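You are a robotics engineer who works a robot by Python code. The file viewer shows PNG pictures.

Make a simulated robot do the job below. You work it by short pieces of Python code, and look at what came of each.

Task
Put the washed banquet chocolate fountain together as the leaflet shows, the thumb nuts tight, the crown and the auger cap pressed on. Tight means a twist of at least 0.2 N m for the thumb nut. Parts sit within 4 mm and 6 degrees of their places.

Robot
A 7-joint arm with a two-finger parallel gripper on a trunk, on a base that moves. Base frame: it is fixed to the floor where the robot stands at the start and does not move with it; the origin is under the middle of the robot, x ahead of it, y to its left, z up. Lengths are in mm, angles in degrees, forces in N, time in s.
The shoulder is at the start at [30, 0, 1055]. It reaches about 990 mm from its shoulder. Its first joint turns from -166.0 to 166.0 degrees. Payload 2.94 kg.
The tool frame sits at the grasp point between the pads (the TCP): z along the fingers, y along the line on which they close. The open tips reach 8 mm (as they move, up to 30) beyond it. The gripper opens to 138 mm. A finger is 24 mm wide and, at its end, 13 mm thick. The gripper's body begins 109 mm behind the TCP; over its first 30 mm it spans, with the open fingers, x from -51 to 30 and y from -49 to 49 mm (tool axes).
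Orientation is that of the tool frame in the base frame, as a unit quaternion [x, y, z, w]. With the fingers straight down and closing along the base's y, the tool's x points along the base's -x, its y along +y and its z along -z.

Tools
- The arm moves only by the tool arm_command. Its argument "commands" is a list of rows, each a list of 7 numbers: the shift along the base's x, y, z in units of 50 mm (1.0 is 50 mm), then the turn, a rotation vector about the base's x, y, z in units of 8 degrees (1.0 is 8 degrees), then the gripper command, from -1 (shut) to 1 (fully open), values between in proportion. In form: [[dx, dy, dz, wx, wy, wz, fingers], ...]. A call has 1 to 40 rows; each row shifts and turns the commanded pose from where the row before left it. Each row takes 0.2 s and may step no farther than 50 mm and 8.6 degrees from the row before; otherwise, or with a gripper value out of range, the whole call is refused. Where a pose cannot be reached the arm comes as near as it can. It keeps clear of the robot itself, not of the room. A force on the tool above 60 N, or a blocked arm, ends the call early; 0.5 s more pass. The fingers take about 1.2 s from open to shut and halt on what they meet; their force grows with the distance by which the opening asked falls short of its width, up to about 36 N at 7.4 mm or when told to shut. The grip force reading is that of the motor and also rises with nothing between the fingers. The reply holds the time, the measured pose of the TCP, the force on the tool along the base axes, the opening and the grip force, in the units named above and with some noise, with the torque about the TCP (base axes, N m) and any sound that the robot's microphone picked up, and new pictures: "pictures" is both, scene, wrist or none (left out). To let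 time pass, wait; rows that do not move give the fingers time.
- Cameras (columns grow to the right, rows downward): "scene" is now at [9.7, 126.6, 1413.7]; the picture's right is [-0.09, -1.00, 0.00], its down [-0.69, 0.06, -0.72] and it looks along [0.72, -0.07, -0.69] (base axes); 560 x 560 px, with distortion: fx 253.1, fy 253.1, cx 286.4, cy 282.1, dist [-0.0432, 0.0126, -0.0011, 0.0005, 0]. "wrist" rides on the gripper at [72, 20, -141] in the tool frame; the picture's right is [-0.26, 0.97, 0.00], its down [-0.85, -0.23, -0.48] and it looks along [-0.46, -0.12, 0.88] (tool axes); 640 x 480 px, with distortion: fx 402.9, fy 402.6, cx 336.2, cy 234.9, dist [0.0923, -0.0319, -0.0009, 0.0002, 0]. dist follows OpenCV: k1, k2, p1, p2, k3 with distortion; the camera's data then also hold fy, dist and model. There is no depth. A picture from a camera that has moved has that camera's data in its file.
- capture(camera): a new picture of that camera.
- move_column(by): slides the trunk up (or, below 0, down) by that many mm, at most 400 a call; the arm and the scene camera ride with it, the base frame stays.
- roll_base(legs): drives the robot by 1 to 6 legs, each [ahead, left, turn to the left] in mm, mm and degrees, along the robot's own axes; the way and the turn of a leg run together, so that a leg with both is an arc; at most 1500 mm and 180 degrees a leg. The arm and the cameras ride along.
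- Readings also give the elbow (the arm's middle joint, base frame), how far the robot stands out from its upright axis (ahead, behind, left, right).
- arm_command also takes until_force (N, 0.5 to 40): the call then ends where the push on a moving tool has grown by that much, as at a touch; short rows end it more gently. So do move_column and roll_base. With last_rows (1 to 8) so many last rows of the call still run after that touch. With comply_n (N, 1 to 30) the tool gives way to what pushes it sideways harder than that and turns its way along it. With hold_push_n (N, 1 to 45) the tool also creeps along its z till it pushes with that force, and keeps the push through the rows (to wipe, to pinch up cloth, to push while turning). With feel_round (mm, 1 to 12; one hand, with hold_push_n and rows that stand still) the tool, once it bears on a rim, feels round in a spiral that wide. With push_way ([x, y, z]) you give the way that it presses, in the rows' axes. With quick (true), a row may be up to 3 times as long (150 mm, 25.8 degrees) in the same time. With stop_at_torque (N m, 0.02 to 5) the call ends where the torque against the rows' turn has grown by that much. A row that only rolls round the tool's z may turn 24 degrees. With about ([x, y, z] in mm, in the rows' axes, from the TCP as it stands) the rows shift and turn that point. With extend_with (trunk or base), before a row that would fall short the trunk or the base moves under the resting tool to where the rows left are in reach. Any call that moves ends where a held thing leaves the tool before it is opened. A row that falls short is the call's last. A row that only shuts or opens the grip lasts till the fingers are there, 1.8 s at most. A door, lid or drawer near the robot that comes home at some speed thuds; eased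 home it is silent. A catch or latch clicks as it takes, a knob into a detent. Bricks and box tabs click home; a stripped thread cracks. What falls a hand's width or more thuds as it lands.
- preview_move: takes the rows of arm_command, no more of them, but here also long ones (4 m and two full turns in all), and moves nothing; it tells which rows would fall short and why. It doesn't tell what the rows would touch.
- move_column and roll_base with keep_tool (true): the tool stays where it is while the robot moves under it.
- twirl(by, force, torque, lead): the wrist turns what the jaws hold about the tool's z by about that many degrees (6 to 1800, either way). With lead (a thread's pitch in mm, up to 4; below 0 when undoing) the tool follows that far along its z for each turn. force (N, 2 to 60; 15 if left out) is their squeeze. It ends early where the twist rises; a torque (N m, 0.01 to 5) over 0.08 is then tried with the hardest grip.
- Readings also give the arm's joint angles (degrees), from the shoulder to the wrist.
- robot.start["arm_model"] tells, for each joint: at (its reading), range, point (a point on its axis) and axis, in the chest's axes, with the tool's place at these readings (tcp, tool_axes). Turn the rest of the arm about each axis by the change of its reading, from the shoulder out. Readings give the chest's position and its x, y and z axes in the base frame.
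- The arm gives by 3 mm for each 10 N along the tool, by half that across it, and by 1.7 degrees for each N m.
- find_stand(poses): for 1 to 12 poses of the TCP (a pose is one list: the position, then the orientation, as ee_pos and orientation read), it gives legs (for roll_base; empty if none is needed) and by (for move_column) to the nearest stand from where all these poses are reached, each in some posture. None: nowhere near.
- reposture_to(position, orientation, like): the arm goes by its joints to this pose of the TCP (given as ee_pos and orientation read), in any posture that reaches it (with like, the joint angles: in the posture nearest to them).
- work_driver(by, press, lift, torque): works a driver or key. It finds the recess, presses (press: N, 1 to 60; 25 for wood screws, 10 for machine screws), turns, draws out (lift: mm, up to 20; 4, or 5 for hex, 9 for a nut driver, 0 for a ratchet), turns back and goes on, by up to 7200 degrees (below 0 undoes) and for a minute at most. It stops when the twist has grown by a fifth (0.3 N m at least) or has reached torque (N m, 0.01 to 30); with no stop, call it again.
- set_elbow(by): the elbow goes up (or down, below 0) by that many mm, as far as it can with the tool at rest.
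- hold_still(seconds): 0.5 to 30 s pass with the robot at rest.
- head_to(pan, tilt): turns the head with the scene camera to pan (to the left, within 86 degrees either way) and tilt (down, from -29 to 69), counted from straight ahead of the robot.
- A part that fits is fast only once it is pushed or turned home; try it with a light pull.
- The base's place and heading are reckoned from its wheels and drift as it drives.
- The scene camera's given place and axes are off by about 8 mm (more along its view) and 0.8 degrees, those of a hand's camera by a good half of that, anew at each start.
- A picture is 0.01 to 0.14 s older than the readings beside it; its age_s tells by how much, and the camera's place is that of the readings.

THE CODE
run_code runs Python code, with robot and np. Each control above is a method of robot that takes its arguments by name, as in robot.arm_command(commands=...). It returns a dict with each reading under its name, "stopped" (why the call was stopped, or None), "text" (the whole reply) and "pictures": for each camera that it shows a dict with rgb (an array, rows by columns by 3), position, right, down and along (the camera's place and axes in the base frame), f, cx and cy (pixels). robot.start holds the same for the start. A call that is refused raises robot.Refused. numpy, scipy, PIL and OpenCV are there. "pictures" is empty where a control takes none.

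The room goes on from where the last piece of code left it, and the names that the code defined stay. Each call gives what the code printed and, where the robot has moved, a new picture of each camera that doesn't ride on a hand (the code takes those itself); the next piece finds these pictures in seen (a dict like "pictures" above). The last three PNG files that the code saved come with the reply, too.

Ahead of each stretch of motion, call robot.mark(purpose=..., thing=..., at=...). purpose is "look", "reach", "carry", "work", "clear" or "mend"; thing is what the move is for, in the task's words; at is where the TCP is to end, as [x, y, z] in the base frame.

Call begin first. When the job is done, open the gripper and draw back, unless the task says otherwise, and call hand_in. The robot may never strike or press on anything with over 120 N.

Request:
begin()

```text
The code runs in /workdir/runs/start0.
time: 0.0
ee_pos: [318.5, 292.5, 1118.6]
orientation: [0.0, 1.0, 0.0, 0.0]
contact_force: [-0.5, 0.1, 0.7]
torque: [-0.04, 0.0, -0.01]
gripper_width: 138.0
grip_force: 0.1
joint angles: [-14.7, 4.8, 33.1, 94.9, -2.7, 81.1, 48.1]
elbow: [82.5, 30.8, 1410.6]
trunk travel left (down, up): [-275.0, 179.0]
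robot x, y, heading: [-1.6, -0.6, -0.1]
stands out: [369.0, 283.0, 386.0, 283.0]
chest position: [0.7, -0.1, 1055.3]
chest axes: [[1.0, 0.0, 0.0], [0.0, 1.0, 0.0], [0.0, 0.0, 1.0]]
head pan, tilt: [-5.4, 43.5]
at 0 s; pictures: scene
```

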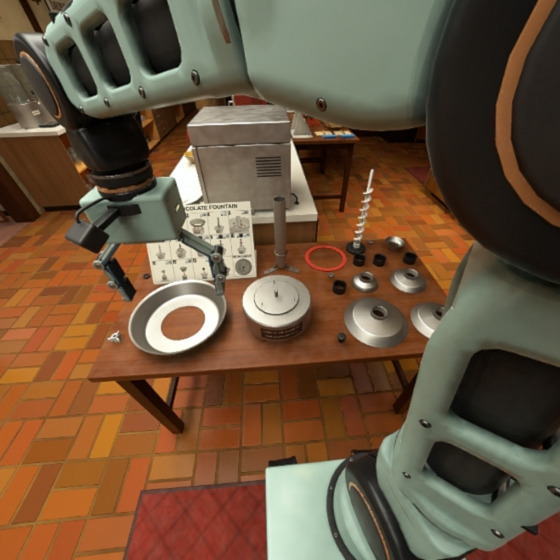

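```python
import cv2, json
from PIL import Image
print({k:v for k,v in robot.start.items() if k not in('pictures','text')})
print(robot.start['text'])
r=robot.capture(camera='scene'); print(r.keys()); 
p=r['pictures']['scene']; print({k:v for k,v in p.items() if k!='rgb'})
S0=p
w=robot.capture(camera='wrist')['pictures']['wrist']; print({k:v for k,v in w.items() if k!='rgb'})
W0=w
def crop(p,box,s,name):
    im=Image.fromarray(p['rgb']).crop(box); im=im.resize((int(im.width*s),int(im.height*s)),Image.LANCZOS); im.save(name)
crop(p,(80,150,460,400),3.5,'a.png')
Image.fromarray(w['rgb']).save('w.png')
```

```text
{'stopped': None, 'time': 0.0, 'ee_pos': [318.5, 292.5, 1118.6], 'orientation': [0.0, 1.0, 0.0, 0.0], 'contact_force': [-0.5, 0.1, 0.7], 'torque': [-0.04, 0.0, -0.01], 'gripper_width': 138.0, 'grip_force': 0.1, 'joint angles': [-14.7, 4.8, 33.1, 94.9, -2.7, 81.1, 48.1], 'elbow': [82.5, 30.8, 1410.6], 'trunk travel left (down, up)': [-275.0, 179.0], 'robot x, y, heading': [-1.6, -0.6, -0.1], 'stands out': [369.0, 283.0, 386.0, 283.0], 'chest position': [0.7, -0.1, 1055.3], 'chest axes': [[1.0, 0.0, 0.0], [0.0, 1.0, 0.0], [0.0, 0.0, 1.0]], 'head pan, tilt': [-5.4, 43.5], 'arm_model': {'at': [-14.72, 4.84, 33.07, 94.89, -2.67, 81.06, 48.12], 'range': [[-164.0, 164.0], [-84.0, 118.0], [-147.0, 147.0], [2.0, 147.0], [-164.0, 164.0], [-115.0, 115.0], [-172.0, 172.0]], 'point': [[30.0, 0.0, -140.0], [30.0, 0.0, 0.0], [38.8, 2.3, 107.6], [82.3, 33.0, 356.3], [160.9, 118.3, 372.6], [317.8, 293.3, 335.6], [317.8, 293.3, 265.6]], 'axis': [[0.0, 0.0, -1.0], [-0.2542, 0.9672, 0.0], [0.0816, 0.0215, 0.9964], [-0.7389, 0.6723, 0.0461], [0.6595, 0.7355, -0.1554], [-0.7445, 0.6676, 0.0], [0.0, 0.0, -1.0]], 'slides': [False, False, False, False, False, False, False], 'tcp': [317.8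, 293.4, 63.6], 'tool_axes': [[-1.0, 0.0, 0.0], [0.0, 1.0, 0.0], [0.0, 0.0, -1.0]]}}
time: 0.0
ee_pos: [318.5, 292.5, 1118.6]
orientation: [0.0, 1.0, 0.0, 0.0]
contact_force: [-0.5, 0.1, 0.7]
torque: [-0.04, 0.0, -0.01]
gripper_width: 138.0
grip_force: 0.1
joint angles: [-14.7, 4.8, 33.1, 94.9, -2.7, 81.1, 48.1]
elbow: [82.5, 30.8, 1410.6]
trunk travel left (down, up): [-275.0, 179.0]
robot x, y, heading: [-1.6, -0.6, -0.1]
stands out: [369.0, 283.0, 386.0, 283.0]
chest position: [0.7, -0.1, 1055.3]
chest axes: [[1.0, 0.0, 0.0], [0.0, 1.0, 0.0], [0.0, 0.0, 1.0]]
head pan, tilt: [-5.4, 43.5]
dict_keys(['stopped', 'text', 'taken', 'pictures'])
{'position': array([   9.7,  126.6, 1413.7]), 'right': array([-0.0934, -0.9956,  0.    ]), 'down': array([-0.6858,  0.0643, -0.7249]), 'along': array([ 0.7218, -0.0677, -0.6888]), 'f': 253.1, 'cx': 286.4, 'cy': 282.1, 'fy': 253.1, 'dist': array([-0.0432,  0.0126, -0.0011,  0.0005,  0.    ]), 'model': 'radial', 'age_s': 0.042}
{'position': array([ 245.5,  313.7, 1258.9]), 'right': array([2.621e-01, 9.651e-01, 1.000e-04]), 'down': array([ 0.8483, -0.2304,  0.4767]), 'along': array([ 0.4601, -0.1248, -0.8791]), 'f': 402.9, 'cx': 336.2, 'cy': 234.9, 'fy': 402.6, 'dist': array([ 0.0923, -0.0319, -0.0009,  0.0002,  0.    ]), 'model': 'radial', 'age_s': 0.019}
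at 0 s; pictures: a.png, w.png
```

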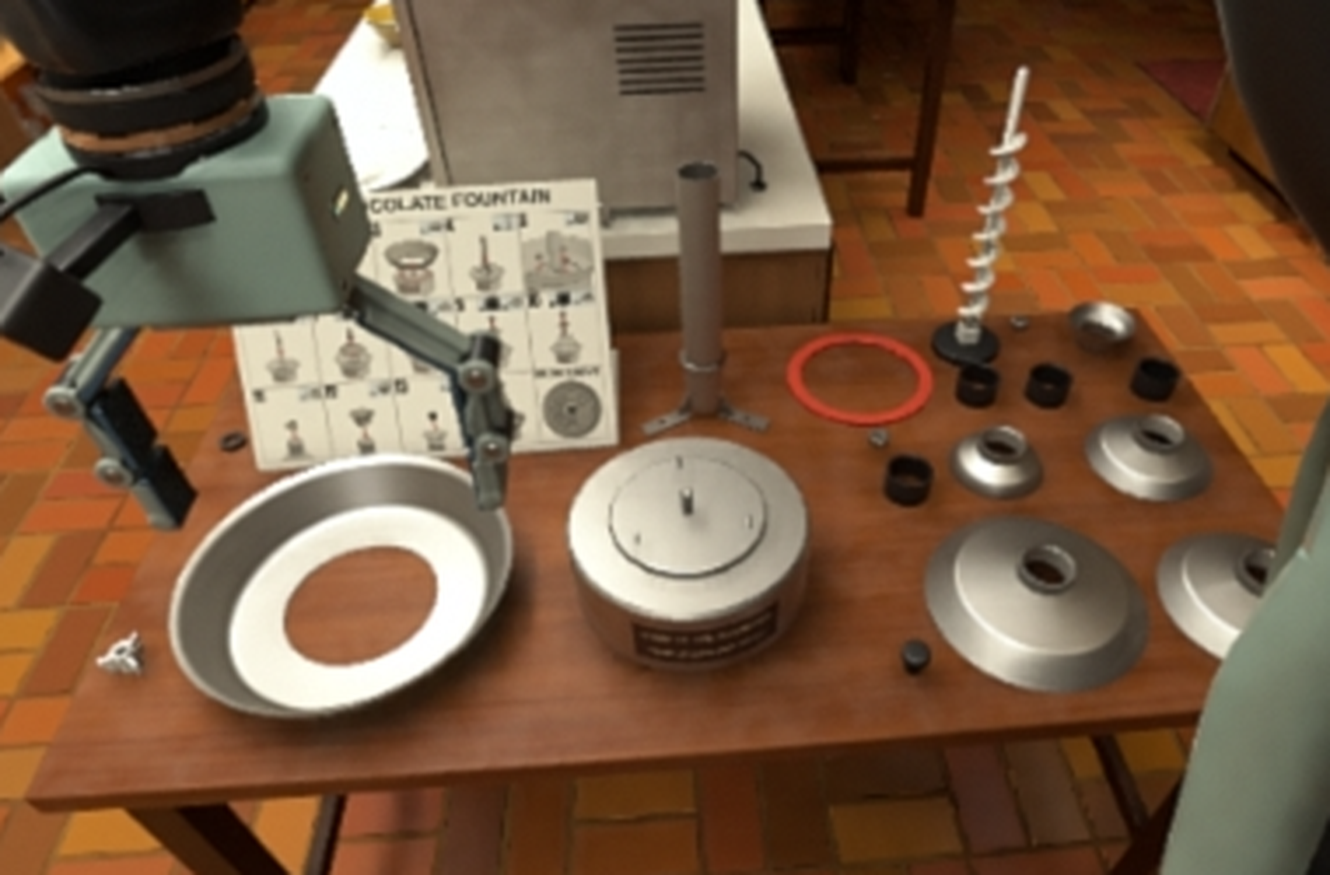

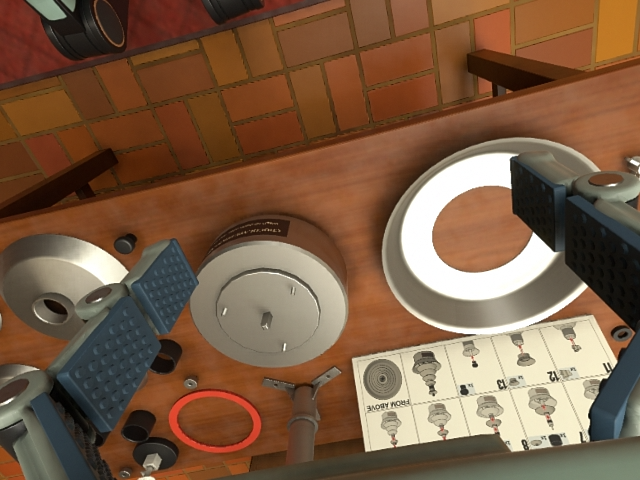

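```python
from scipy.spatial.transform import Rotation as Rot
def ray(p,u,v):
    K=np.array([[p['f'],0,p['cx']],[0,p['fy'],p['cy']],[0,0,1]])
    n=cv2.undistortPointsIter(np.array([[[u,v]]],float),K,np.array(p['dist'],float),None,None,(3,100,1e-9))[0,0]
    d=n[0]*np.array(p['right'])+n[1]*np.array(p['down'])+np.array(p['along'])
    return np.array(p['position'],float),d/np.linalg.norm(d)
def onz(p,u,v,z):
    o,d=ray(p,u,v); return o+d*(z-o[2])/d[2]
def proj(p,X):
    X=np.atleast_2d(np.array(X,float))-p['position']
    c=np.stack([X@p['right'],X@p['down'],X@p['along']],1)
    x=c[:,0]/c[:,2];y=c[:,1]/c[:,2];k1,k2,p1,p2,k3=p['dist'];r2=x*x+y*y
    s=1+k1*r2+k2*r2**2+k3*r2**3
    xd=x*s+2*p1*x*y+p2*(r2+2*x*x);yd=y*s+p1*(r2+2*y*y)+2*p2*x*y
    return np.stack([p['f']*xd+p['cx'],p['fy']*yd+p['cy']],1)
def tri(*obs):
    A=np.zeros((3,3));b=np.zeros(3);R=[]
    for p,u,v in obs:
        o,d=ray(p,u,v);M=np.eye(3)-np.outer(d,d);A+=M;b+=M@o;R.append((o,M))
    X=np.linalg.solve(A,b)
    return X.round(1),[round(float(np.linalg.norm(M@(X-o))),1) for o,M in R]
def sc(a,b): return (80+(a+.5)/3.5-.5,150+(b+.5)/3.5-.5)
print('shaft top',tri((S0,*sc(687,490)),(W0,266,323)))
print('ring c',tri((S0,*sc(860,378)),(W0,215,421)))
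print('nut',tri((S0,*sc(878,437)),(W0,191,383)))
print('washer',tri((S0,*sc(232,441)),(W0,621,334)))
print('cap',tri((S0,*sc(915,652)),(W0,124,245)))
print('bowl hole',tri((S0,*sc(361,606)),(W0,485,229)))
print('leaf BR',tri((S0,*sc(618,443)),(W0,352,358)))
print('leaf BL',tri((S0,*sc(258,470)),(W0,593,315)))
im=Image.fromarray(W0['rgb']).crop((330,290,640,480)).rotate(180);im.resize((1240,760),Image.LANCZOS).save('w.png')
crop(S0,(140,190,270,295),9,'a.png')
```

```text
shaft top (array([605.8, 108.2, 803.7]), [7.2, 7.2])
ring c (array([ 932.4, -144.6,  670.1]), [4.6, 4.6])
nut (array([ 802.9, -139.2,  679.5]), [4.2, 4.2])
washer (array([980. , 729.4, 590.7]), [1.6, 1.6])
cap (array([475.8, -99.4, 695.4]), [6.0, 6.0])
bowl hole (array([635.6, 473.9, 630.2]), [5.4, 5.4])
leaf BR (array([846.5, 183.3, 657.8]), [4.0, 4.0])
leaf BL (array([907.7, 670.9, 597.7]), [2.2, 2.2])
at 0 s; pictures: w.png, a.png
```

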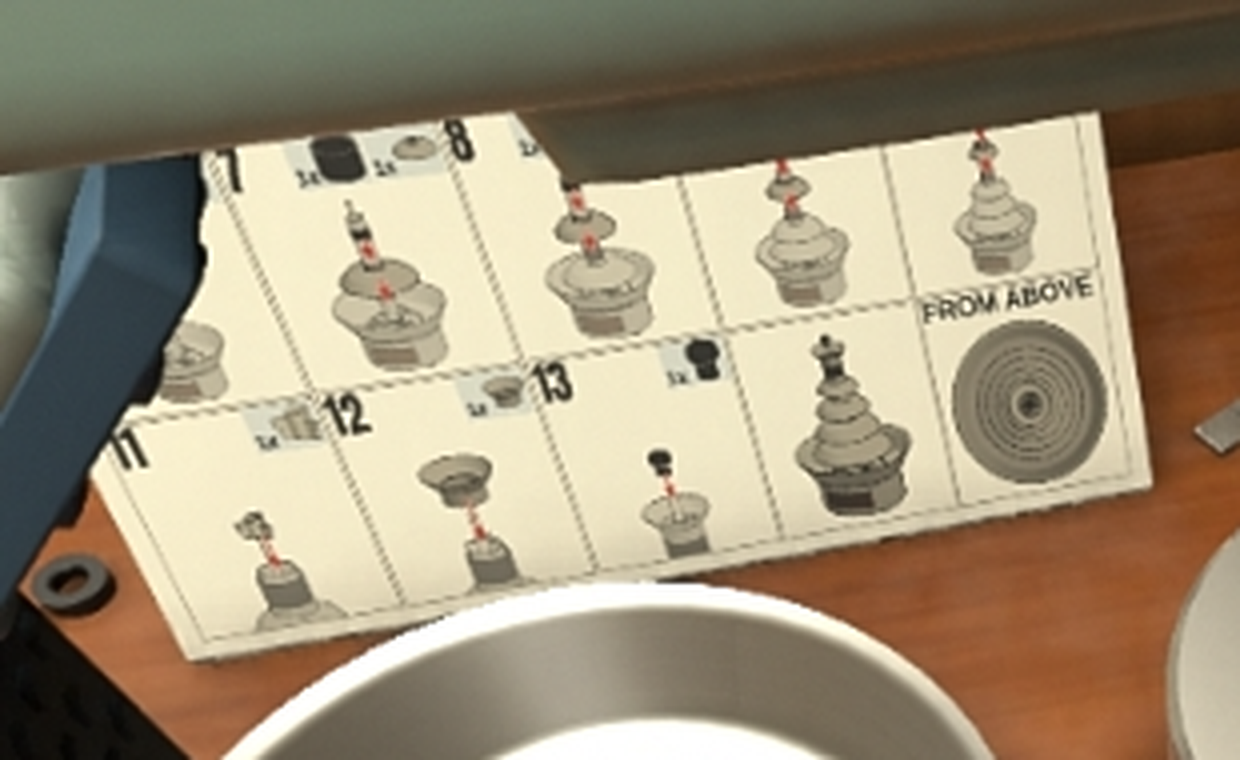

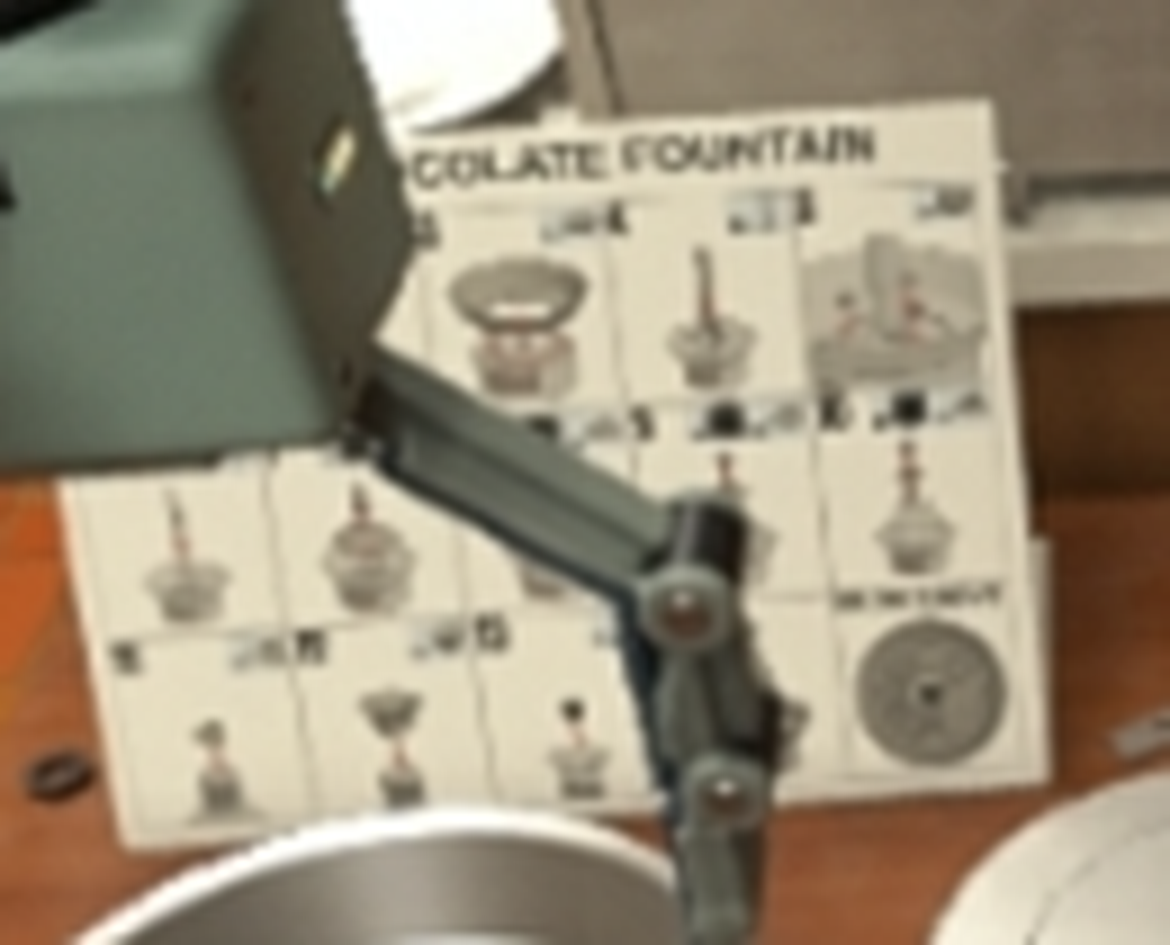

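```python
pts={'washer':((232,441),(621,334)),'ring':((860,378),(215,421)),'nut':((878,437),(191,383)),'nut2':((1020,322),(125,472)),'cap':((915,660),(126,242)),'bowlhole':((361,606),(485,229)),'leafBR':((618,443),(352,358)),'leafBL':((258,470),(593,315)),'stab':((122,655),(636,165)),'augerbase':((965,343),(156,455)),'footL':((650,428),(335,373)),'footR':((762,425),(270,383))}
for z in (660,700,740):
    print(z)
    for k,(a,b) in pts.items(): print('  ',k,onz(S0,*sc(*a),z).round(0),onz(W0,*b,z).round(0))
for z in (700,):
  for uv in [(88,379),(425,352),(405,237)]: print(onz(S0,*uv,z))
print('leg',onz(S0,181,433,0),onz(S0,398,412,0))
```

```text
660
   washer [900. 678. 660.] [902. 687. 660.]
   ring [ 952. -150.  660.] [ 937. -149.  660.]
   nut [ 830. -148.  660.] [ 816. -151.  660.]
   nut2 [1064. -417.  660.] [1040. -415.  660.]
   cap [ 496. -112.  660.] [ 480. -114.  660.]
   bowlhole [616. 457. 660.] [613. 470. 660.]
   leafBR [850. 182. 660.] [839. 186. 660.]
   leafBL [841. 629. 660.] [843. 638. 660.]
   stab [573. 692. 660.] [562. 691. 660.]
   augerbase [1019. -319.  660.] [1005. -320.  660.]
   footL [875. 141. 660.] [870. 142. 660.]
   footR [867.  -4. 660.] [861.   4. 660.]
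700
   washer [853. 649. 700.] [858. 662. 700.]
   ring [ 902. -136.  700.] [ 891. -118.  700.]
   nut [ 787. -134.  700.] [ 778. -120.  700.]
   nut2 [1008. -388.  700.] [ 987. -366.  700.]
   cap [470. -99. 700.] [464. -85. 700.]
   bowlhole [584. 440. 700.] [588. 459. 700.]
   leafBR [805. 179. 700.] [799. 194. 700.]
   leafBL [797. 602. 700.] [803. 616. 700.]
   stab [543. 662. 700.] [541. 666. 700.]
   augerbase [ 965. -295.  700.] [ 954. -278.  700.]
   footL [829. 140. 700.] [828. 153. 700.]
   footR [822.   3. 700.] [820.  25. 700.]
740
   washer [806. 620. 740.] [814. 637. 740.]
   ring [ 852. -121.  740.] [845. -87. 740.]
   nut [ 743. -119.  740.] [740. -89. 740.]
   nut2 [ 952. -359.  740.] [ 934. -318.  740.]
   cap [444. -87. 740.] [449. -57. 740.]
   bowlhole [552. 422. 740.] [564. 449. 740.]
   leafBR [761. 176. 740.] [760. 203. 740.]
   leafBL [753. 575. 740.] [763. 595. 740.]
   stab [513. 632. 740.] [520. 640. 740.]
   augerbase [ 912. -272.  740.] [ 903. -235.  740.]
   footL [783. 139. 740.] [786. 165. 740.]
   footR [776.  10. 740.] [779.  45. 740.]
[394.94793735 683.82439638 700.        ]
[ 391.47128695 -355.60476946  700.        ]
[1032.81492793 -576.16355194  700.        ]
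leg [438.60242794 621.13078042   0.        ] [ 434.42982639 -510.00531019    0.        ]
at 0 s; pictures: none, as the robot has not moved
```

```python
from scipy.spatial.transform import Slerp
RD=Rot.from_quat([0,1,0,0])
def ori(yaw=0,tilt=0,tdir=None):
    # yaw about z of the down pose, then lean so fingers point toward heading tdir by tilt deg
    R=Rot.from_euler('z',yaw,degrees=True)*RD
    if tdir is None: tdir=yaw
    a=np.radians(tdir); ax=np.array([np.sin(a),-np.cos(a),0])
    return Rot.from_rotvec(ax*np.radians(tilt))*R
class St: pass
st=St(); st.p=np.array(robot.start['ee_pos']); st.R=Rot.from_quat(robot.start['orientation']); st.g=1.0; st.r=robot.start
LOG=[]
def G(w): return float(np.clip(w/69-1,-1,1))
def show(r):
    R=Rot.from_quat(r['orientation']); M=R.as_matrix()
    print('t',r['time'],'stop',r['stopped'],'| p',r['ee_pos'],'z',M[:,2].round(3),'yaw %.1f'%np.degrees(np.arctan2(-M[0,1],M[1,1])),'| F',r['contact_force'],'T',r['torque'],'| w',r['gripper_width'],'gf',r['grip_force'],'| J',r['joint angles'])
    known=('time','ee_pos','orientation','contact_force','torque','gripper_width','grip_force','joint angles','elbow','trunk travel','robot x','stands out','chest','head pan')
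    ex=[l for l in r['text'].split('\n') if not l.startswith(known)]
    if ex: print('   >>',ex)
def sync(r):
    st.p=np.array(r['ee_pos'],float); st.R=Rot.from_quat(r['orientation']); st.r=r
def rows_for(wps,v=42,w=7.0,ease=True,p0=None,R0=None,g0=None,blend=40):
    # wps: list of (pos,R or None,width or None)
    P=[st.p.copy() if p0 is None else np.array(p0,float)];Rs=[st.R if R0 is None else R0];Gs=[st.g if g0 is None else g0]
    for wp in wps:
        wp=list(wp)+[None]*(3-len(wp))
        P.append(P[-1] if wp[0] is None else np.array(wp[0],float));Rs.append(Rs[-1] if wp[1] is None else wp[1]);Gs.append(Gs[-1] if wp[2] is None else (-1 if wp[2]=='shut' else G(wp[2])))
    c=[0]
    for i in range(1,len(P)):
        c.append(c[-1]+max(np.linalg.norm(P[i]-P[i-1])/v,np.degrees((Rs[i]*Rs[i-1].inv()).magnitude())/w,1e-3))
    c=np.array(c);L=c[-1]
    if ease and L>2:
        n=int(np.ceil(L+1.6));sp=np.ones(n);sp[0]=.45;sp[-1]=.35;sp[-2]=min(sp[-2],.75);sp[1]=min(sp[1],.85)
    else:
        n=max(1,int(np.ceil(L-1e-6)));sp=np.ones(n)
    s=np.concatenate([[0],np.cumsum(sp)]);s=np.clip(s/s[-1]*L,0,L)
    P=np.array(P);sl=Slerp(c,Rot.concatenate(Rs))
    pp=np.stack([np.interp(s,c,P[:,k]) for k in range(3)],1);RR=sl(s);gg=np.interp(s,c,Gs)
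    rows=[]
    for i in range(1,n+1):
        rows.append([*((pp[i]-pp[i-1])/50),*(np.degrees((RR[i]*RR[i-1].inv()).as_rotvec())/8),float(np.clip(gg[i],-1,1))])
    return [[float(x) for x in r] for r in rows],P[-1],Rs[-1],Gs[-1]
def go(*wps,v=42,w=7.0,pic='none',still=0,ease=True,quiet=False,**kw):
    rows,p,R,g=rows_for(wps,v,w,ease)
    rows+= [[0,0,0,0,0,0,rows[-1][6]]]*still
    while rows:
        ch,rows=rows[:40],rows[40:]
        r=robot.arm_command(commands=ch,pictures=pic if not rows else 'none',**kw)
        LOG.append(r)
        if r['stopped']: break
    st.g=g
    if r['stopped'] or kw.get('hold_push_n') or kw.get('comply_n'): sync(r)
    else: st.p=p;st.R=R;st.r=r
    if not quiet: show(r)
    return r
def prev(*wps,**k):
    rows,_,_,_=rows_for(wps,v=100,w=17,ease=False,**k)
    print(robot.preview_move(commands=rows)['text'])
PICS={}
def cap(name,cam='wrist',s=1.6,rot=False):
    p=robot.capture(camera=cam)['pictures'][cam];p['ee']=np.array(st.r['ee_pos']);p['q']=st.r['orientation'];PICS[name]=p
    im=Image.fromarray(p['rgb']);im=im.resize((int(im.width*s),int(im.height*s)),Image.LANCZOS)
    if rot: im=im.rotate(180)
    im.save(name+'.png');return p
R1=ori(15,35,0)
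print(R1.as_matrix().round(2))
prev(([660,420,1000],R1))
```

```text
[[-0.79 -0.21  0.57]
 [-0.26  0.97  0.  ]
 [-0.55 -0.15 -0.82]]
every row is in reach
at 0 s; pictures: scene
```

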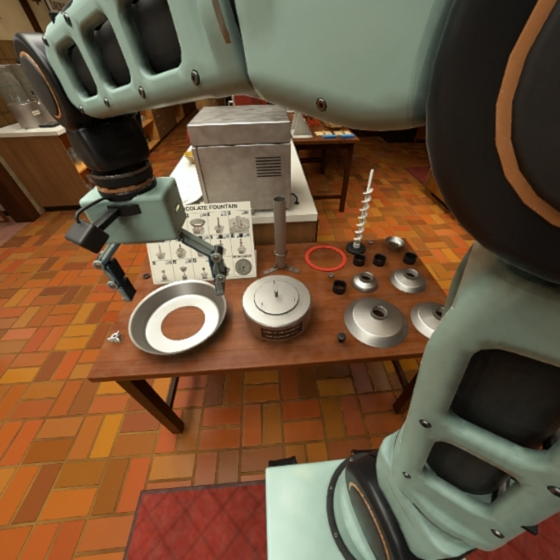

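```python
robot.mark(purpose='look',thing='leaflet',at=[660,420,1000])
r=go(([660,420,1000],R1))
p=cap('L1',s=2.2,rot=True)
```

```text
t 2.7 stop None | p [658.8, 421.1, 1001.2] z [ 0.571  0.001 -0.821] yaw 12.6 | F [-1.0, 0.5, -0.2] T [-0.01, -0.04, 0.03] | w 138.0 gf 0.0 | J [-32.1, 47.9, 19.7, 57.6, -46.0, 56.4, 46.7]
   >> ["joints allow a turn about the tool's z of: [160.0, -220.0]"]
at 3 s; pictures: scene, L1.png
```

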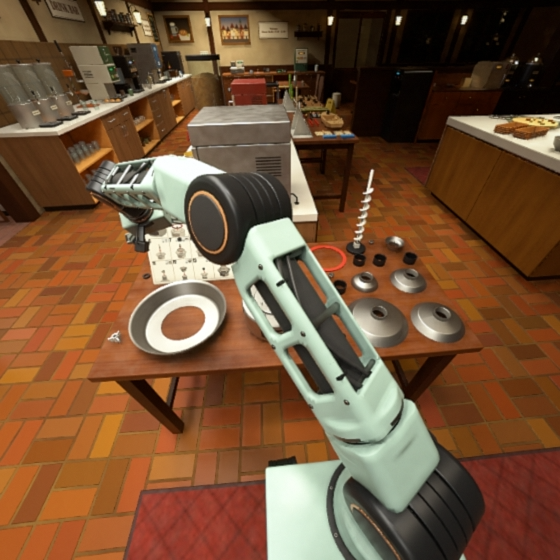

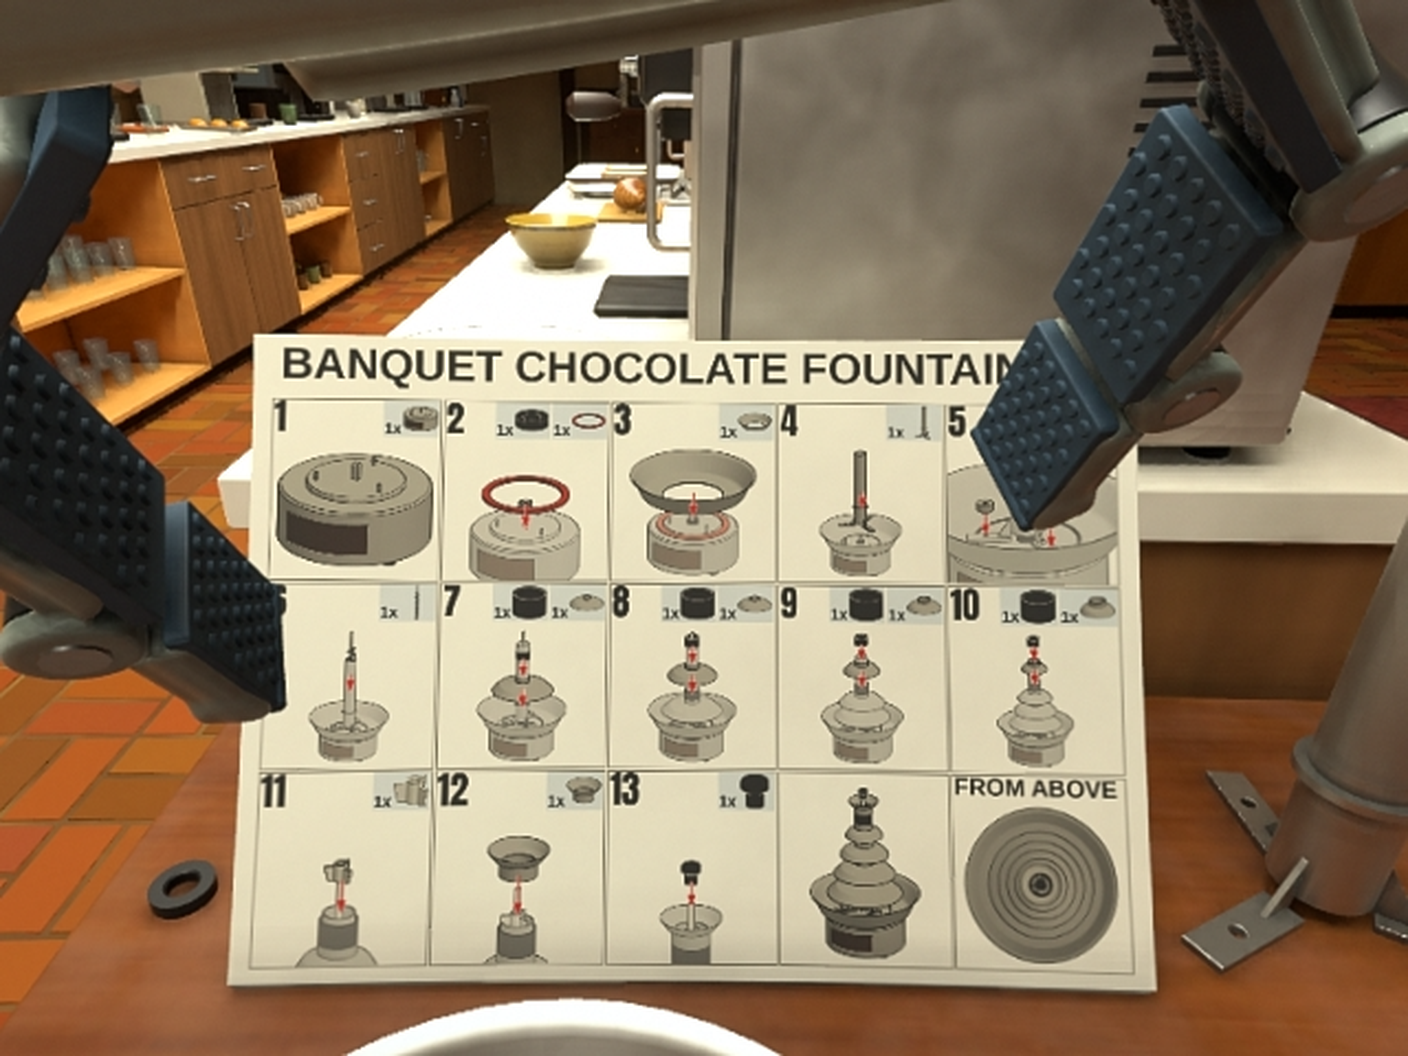

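```python
def capavg(name,cam='wrist',n=4):
    ps=[robot.capture(camera=cam)['pictures'][cam] for i in range(n)]
    p=dict(ps[-1]);p['rgb']=np.mean([q['rgb'].astype(float) for q in ps],0).round().astype(np.uint8)
    for k in('position','right','down','along'): p[k]=np.mean([q[k] for q in ps],0)
    p['ee']=np.array(st.r['ee_pos']);p['q']=st.r['orientation'];PICS[name]=p
    return p
L1=capavg('L1');S1=capavg('S1','scene')
im=Image.fromarray(L1['rgb']).rotate(180)
im.crop((115,175,355,355)).resize((1440,1080),Image.LANCZOS).save('a.png')
im.crop((290,175,530,355)).resize((1440,1080),Image.LANCZOS).save('b.png')
im.crop((105,340,365,450)).resize((1560,660),Image.LANCZOS).save('c.png')
```

```text
at 3 s; pictures: a.png, b.png, c.png
```

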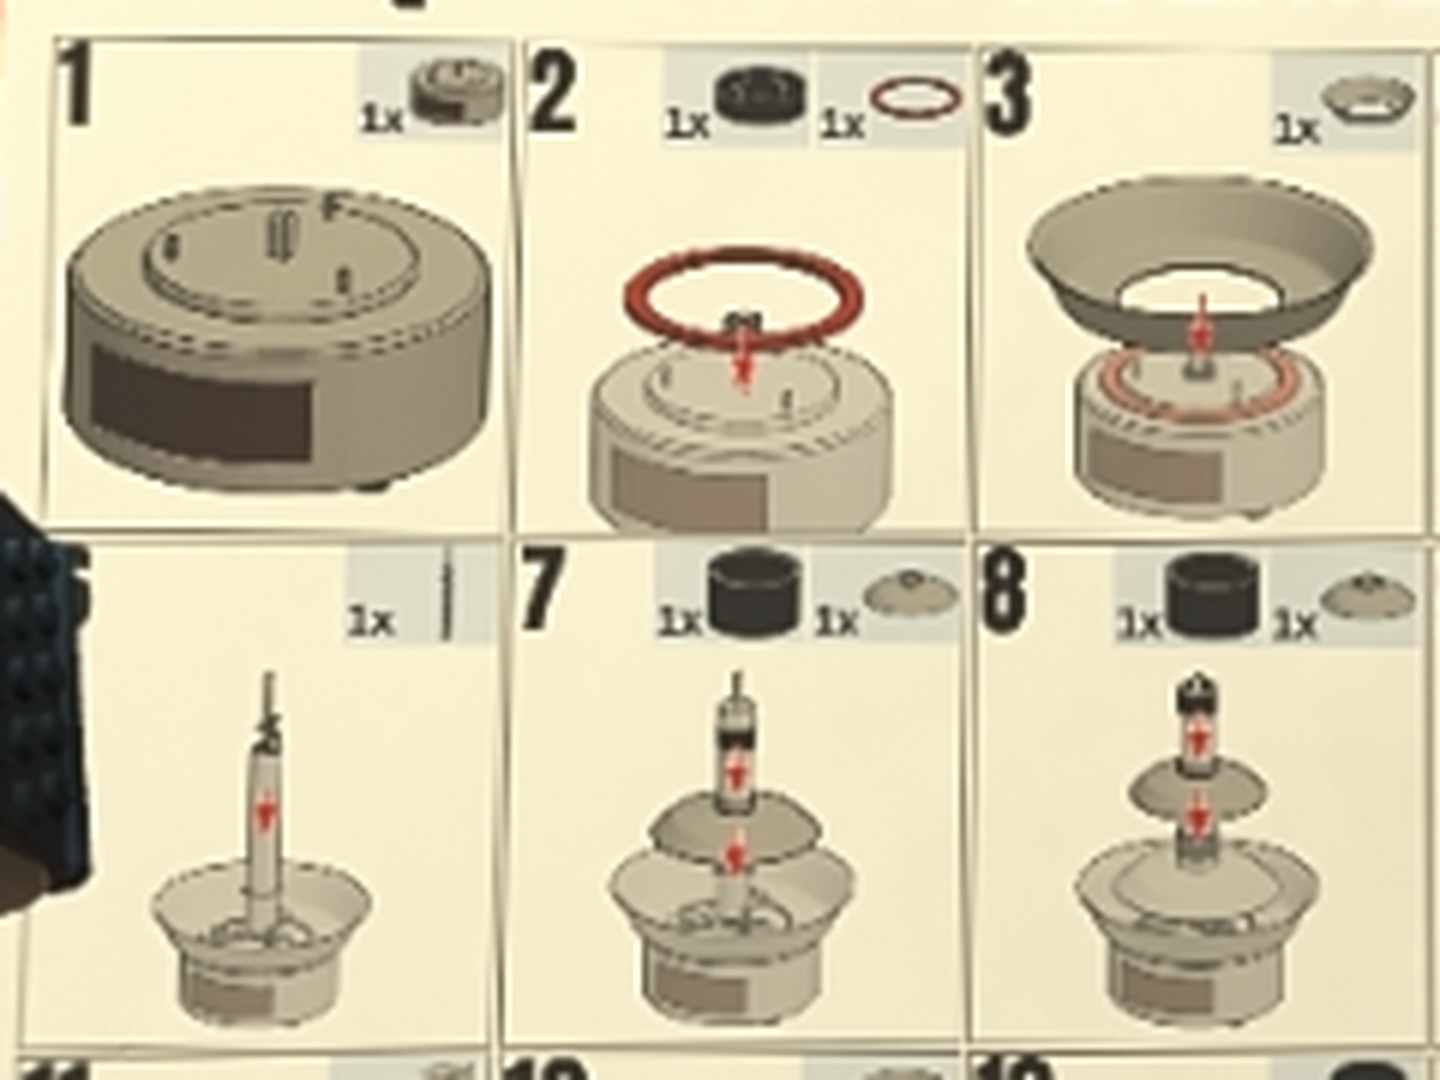

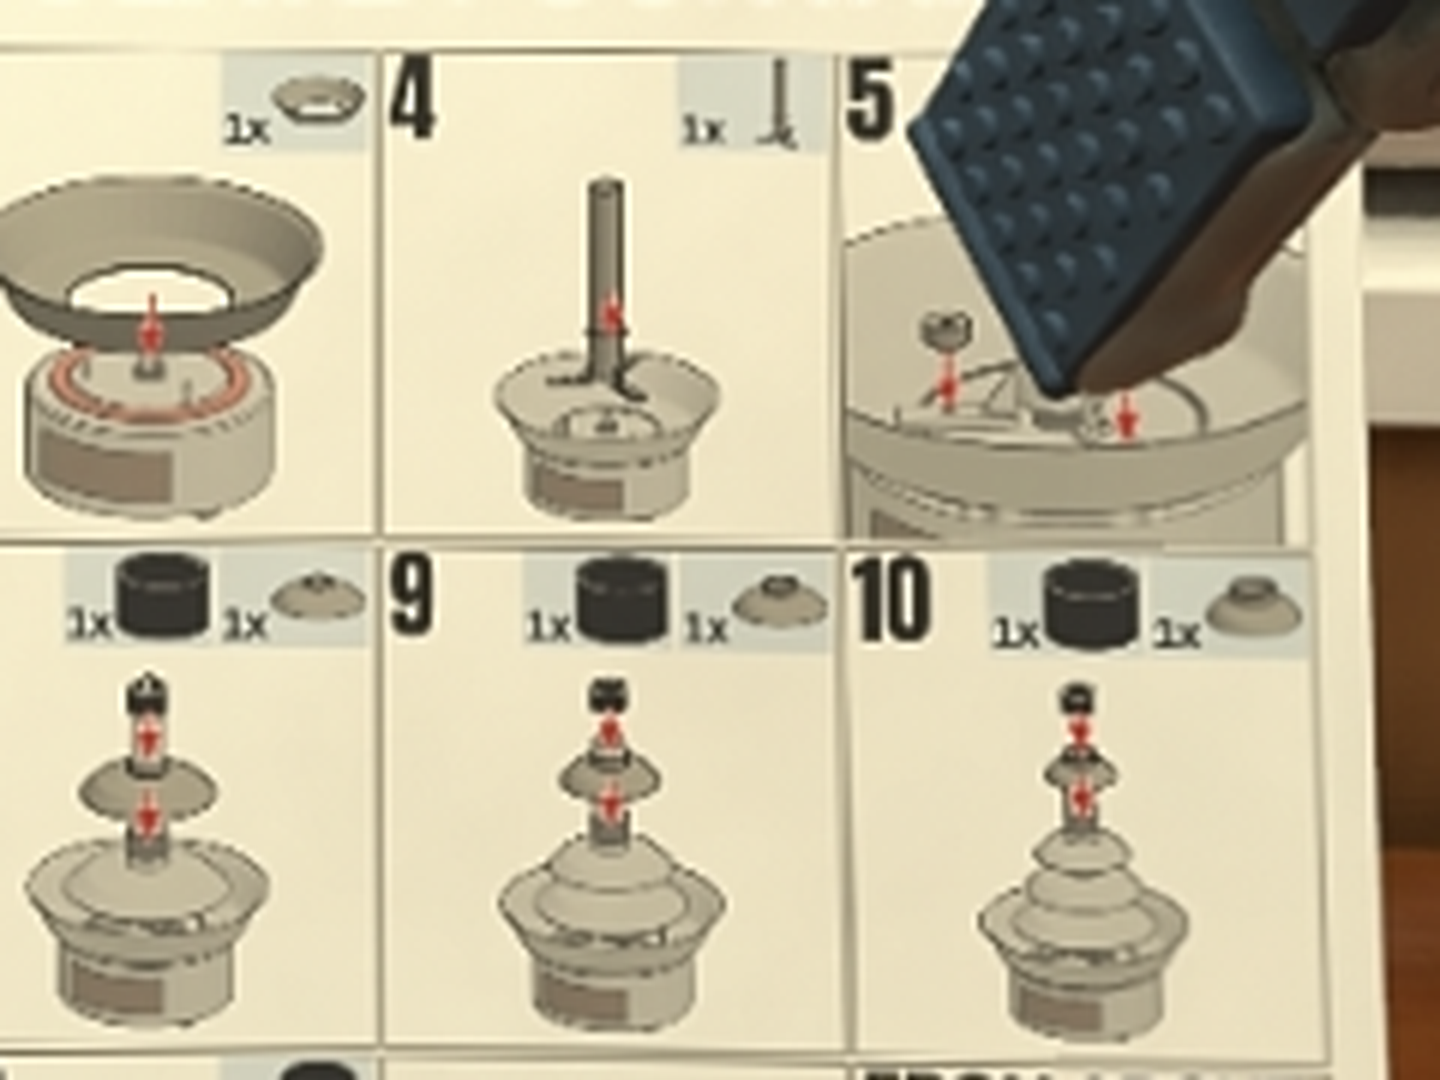

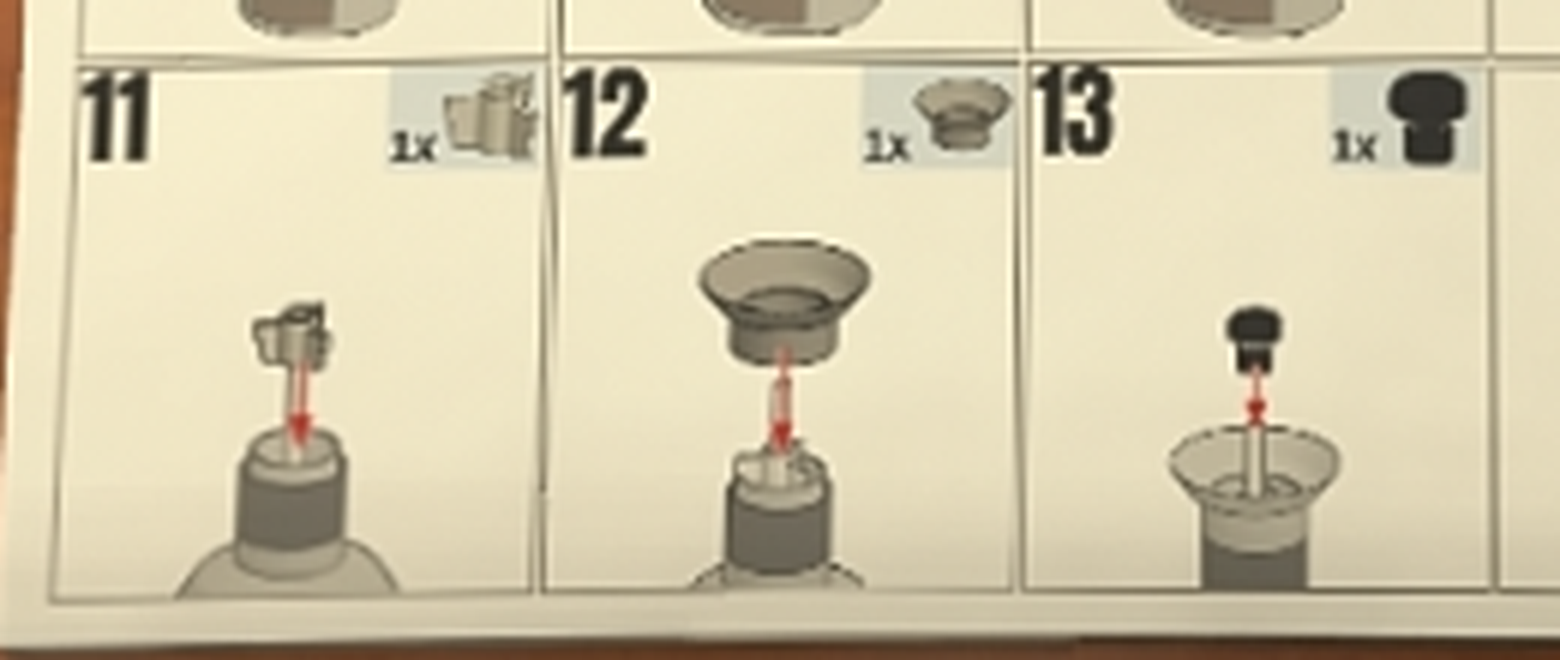

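```python
crop(S1,(290,160,490,370),6.5,'a.png')
crop(S1,(80,240,260,390),7,'b.png')
crop(S0,(220,180,380,360),7,'c.png')
```

```text
at 3 s; pictures: a.png, b.png, c.png
```

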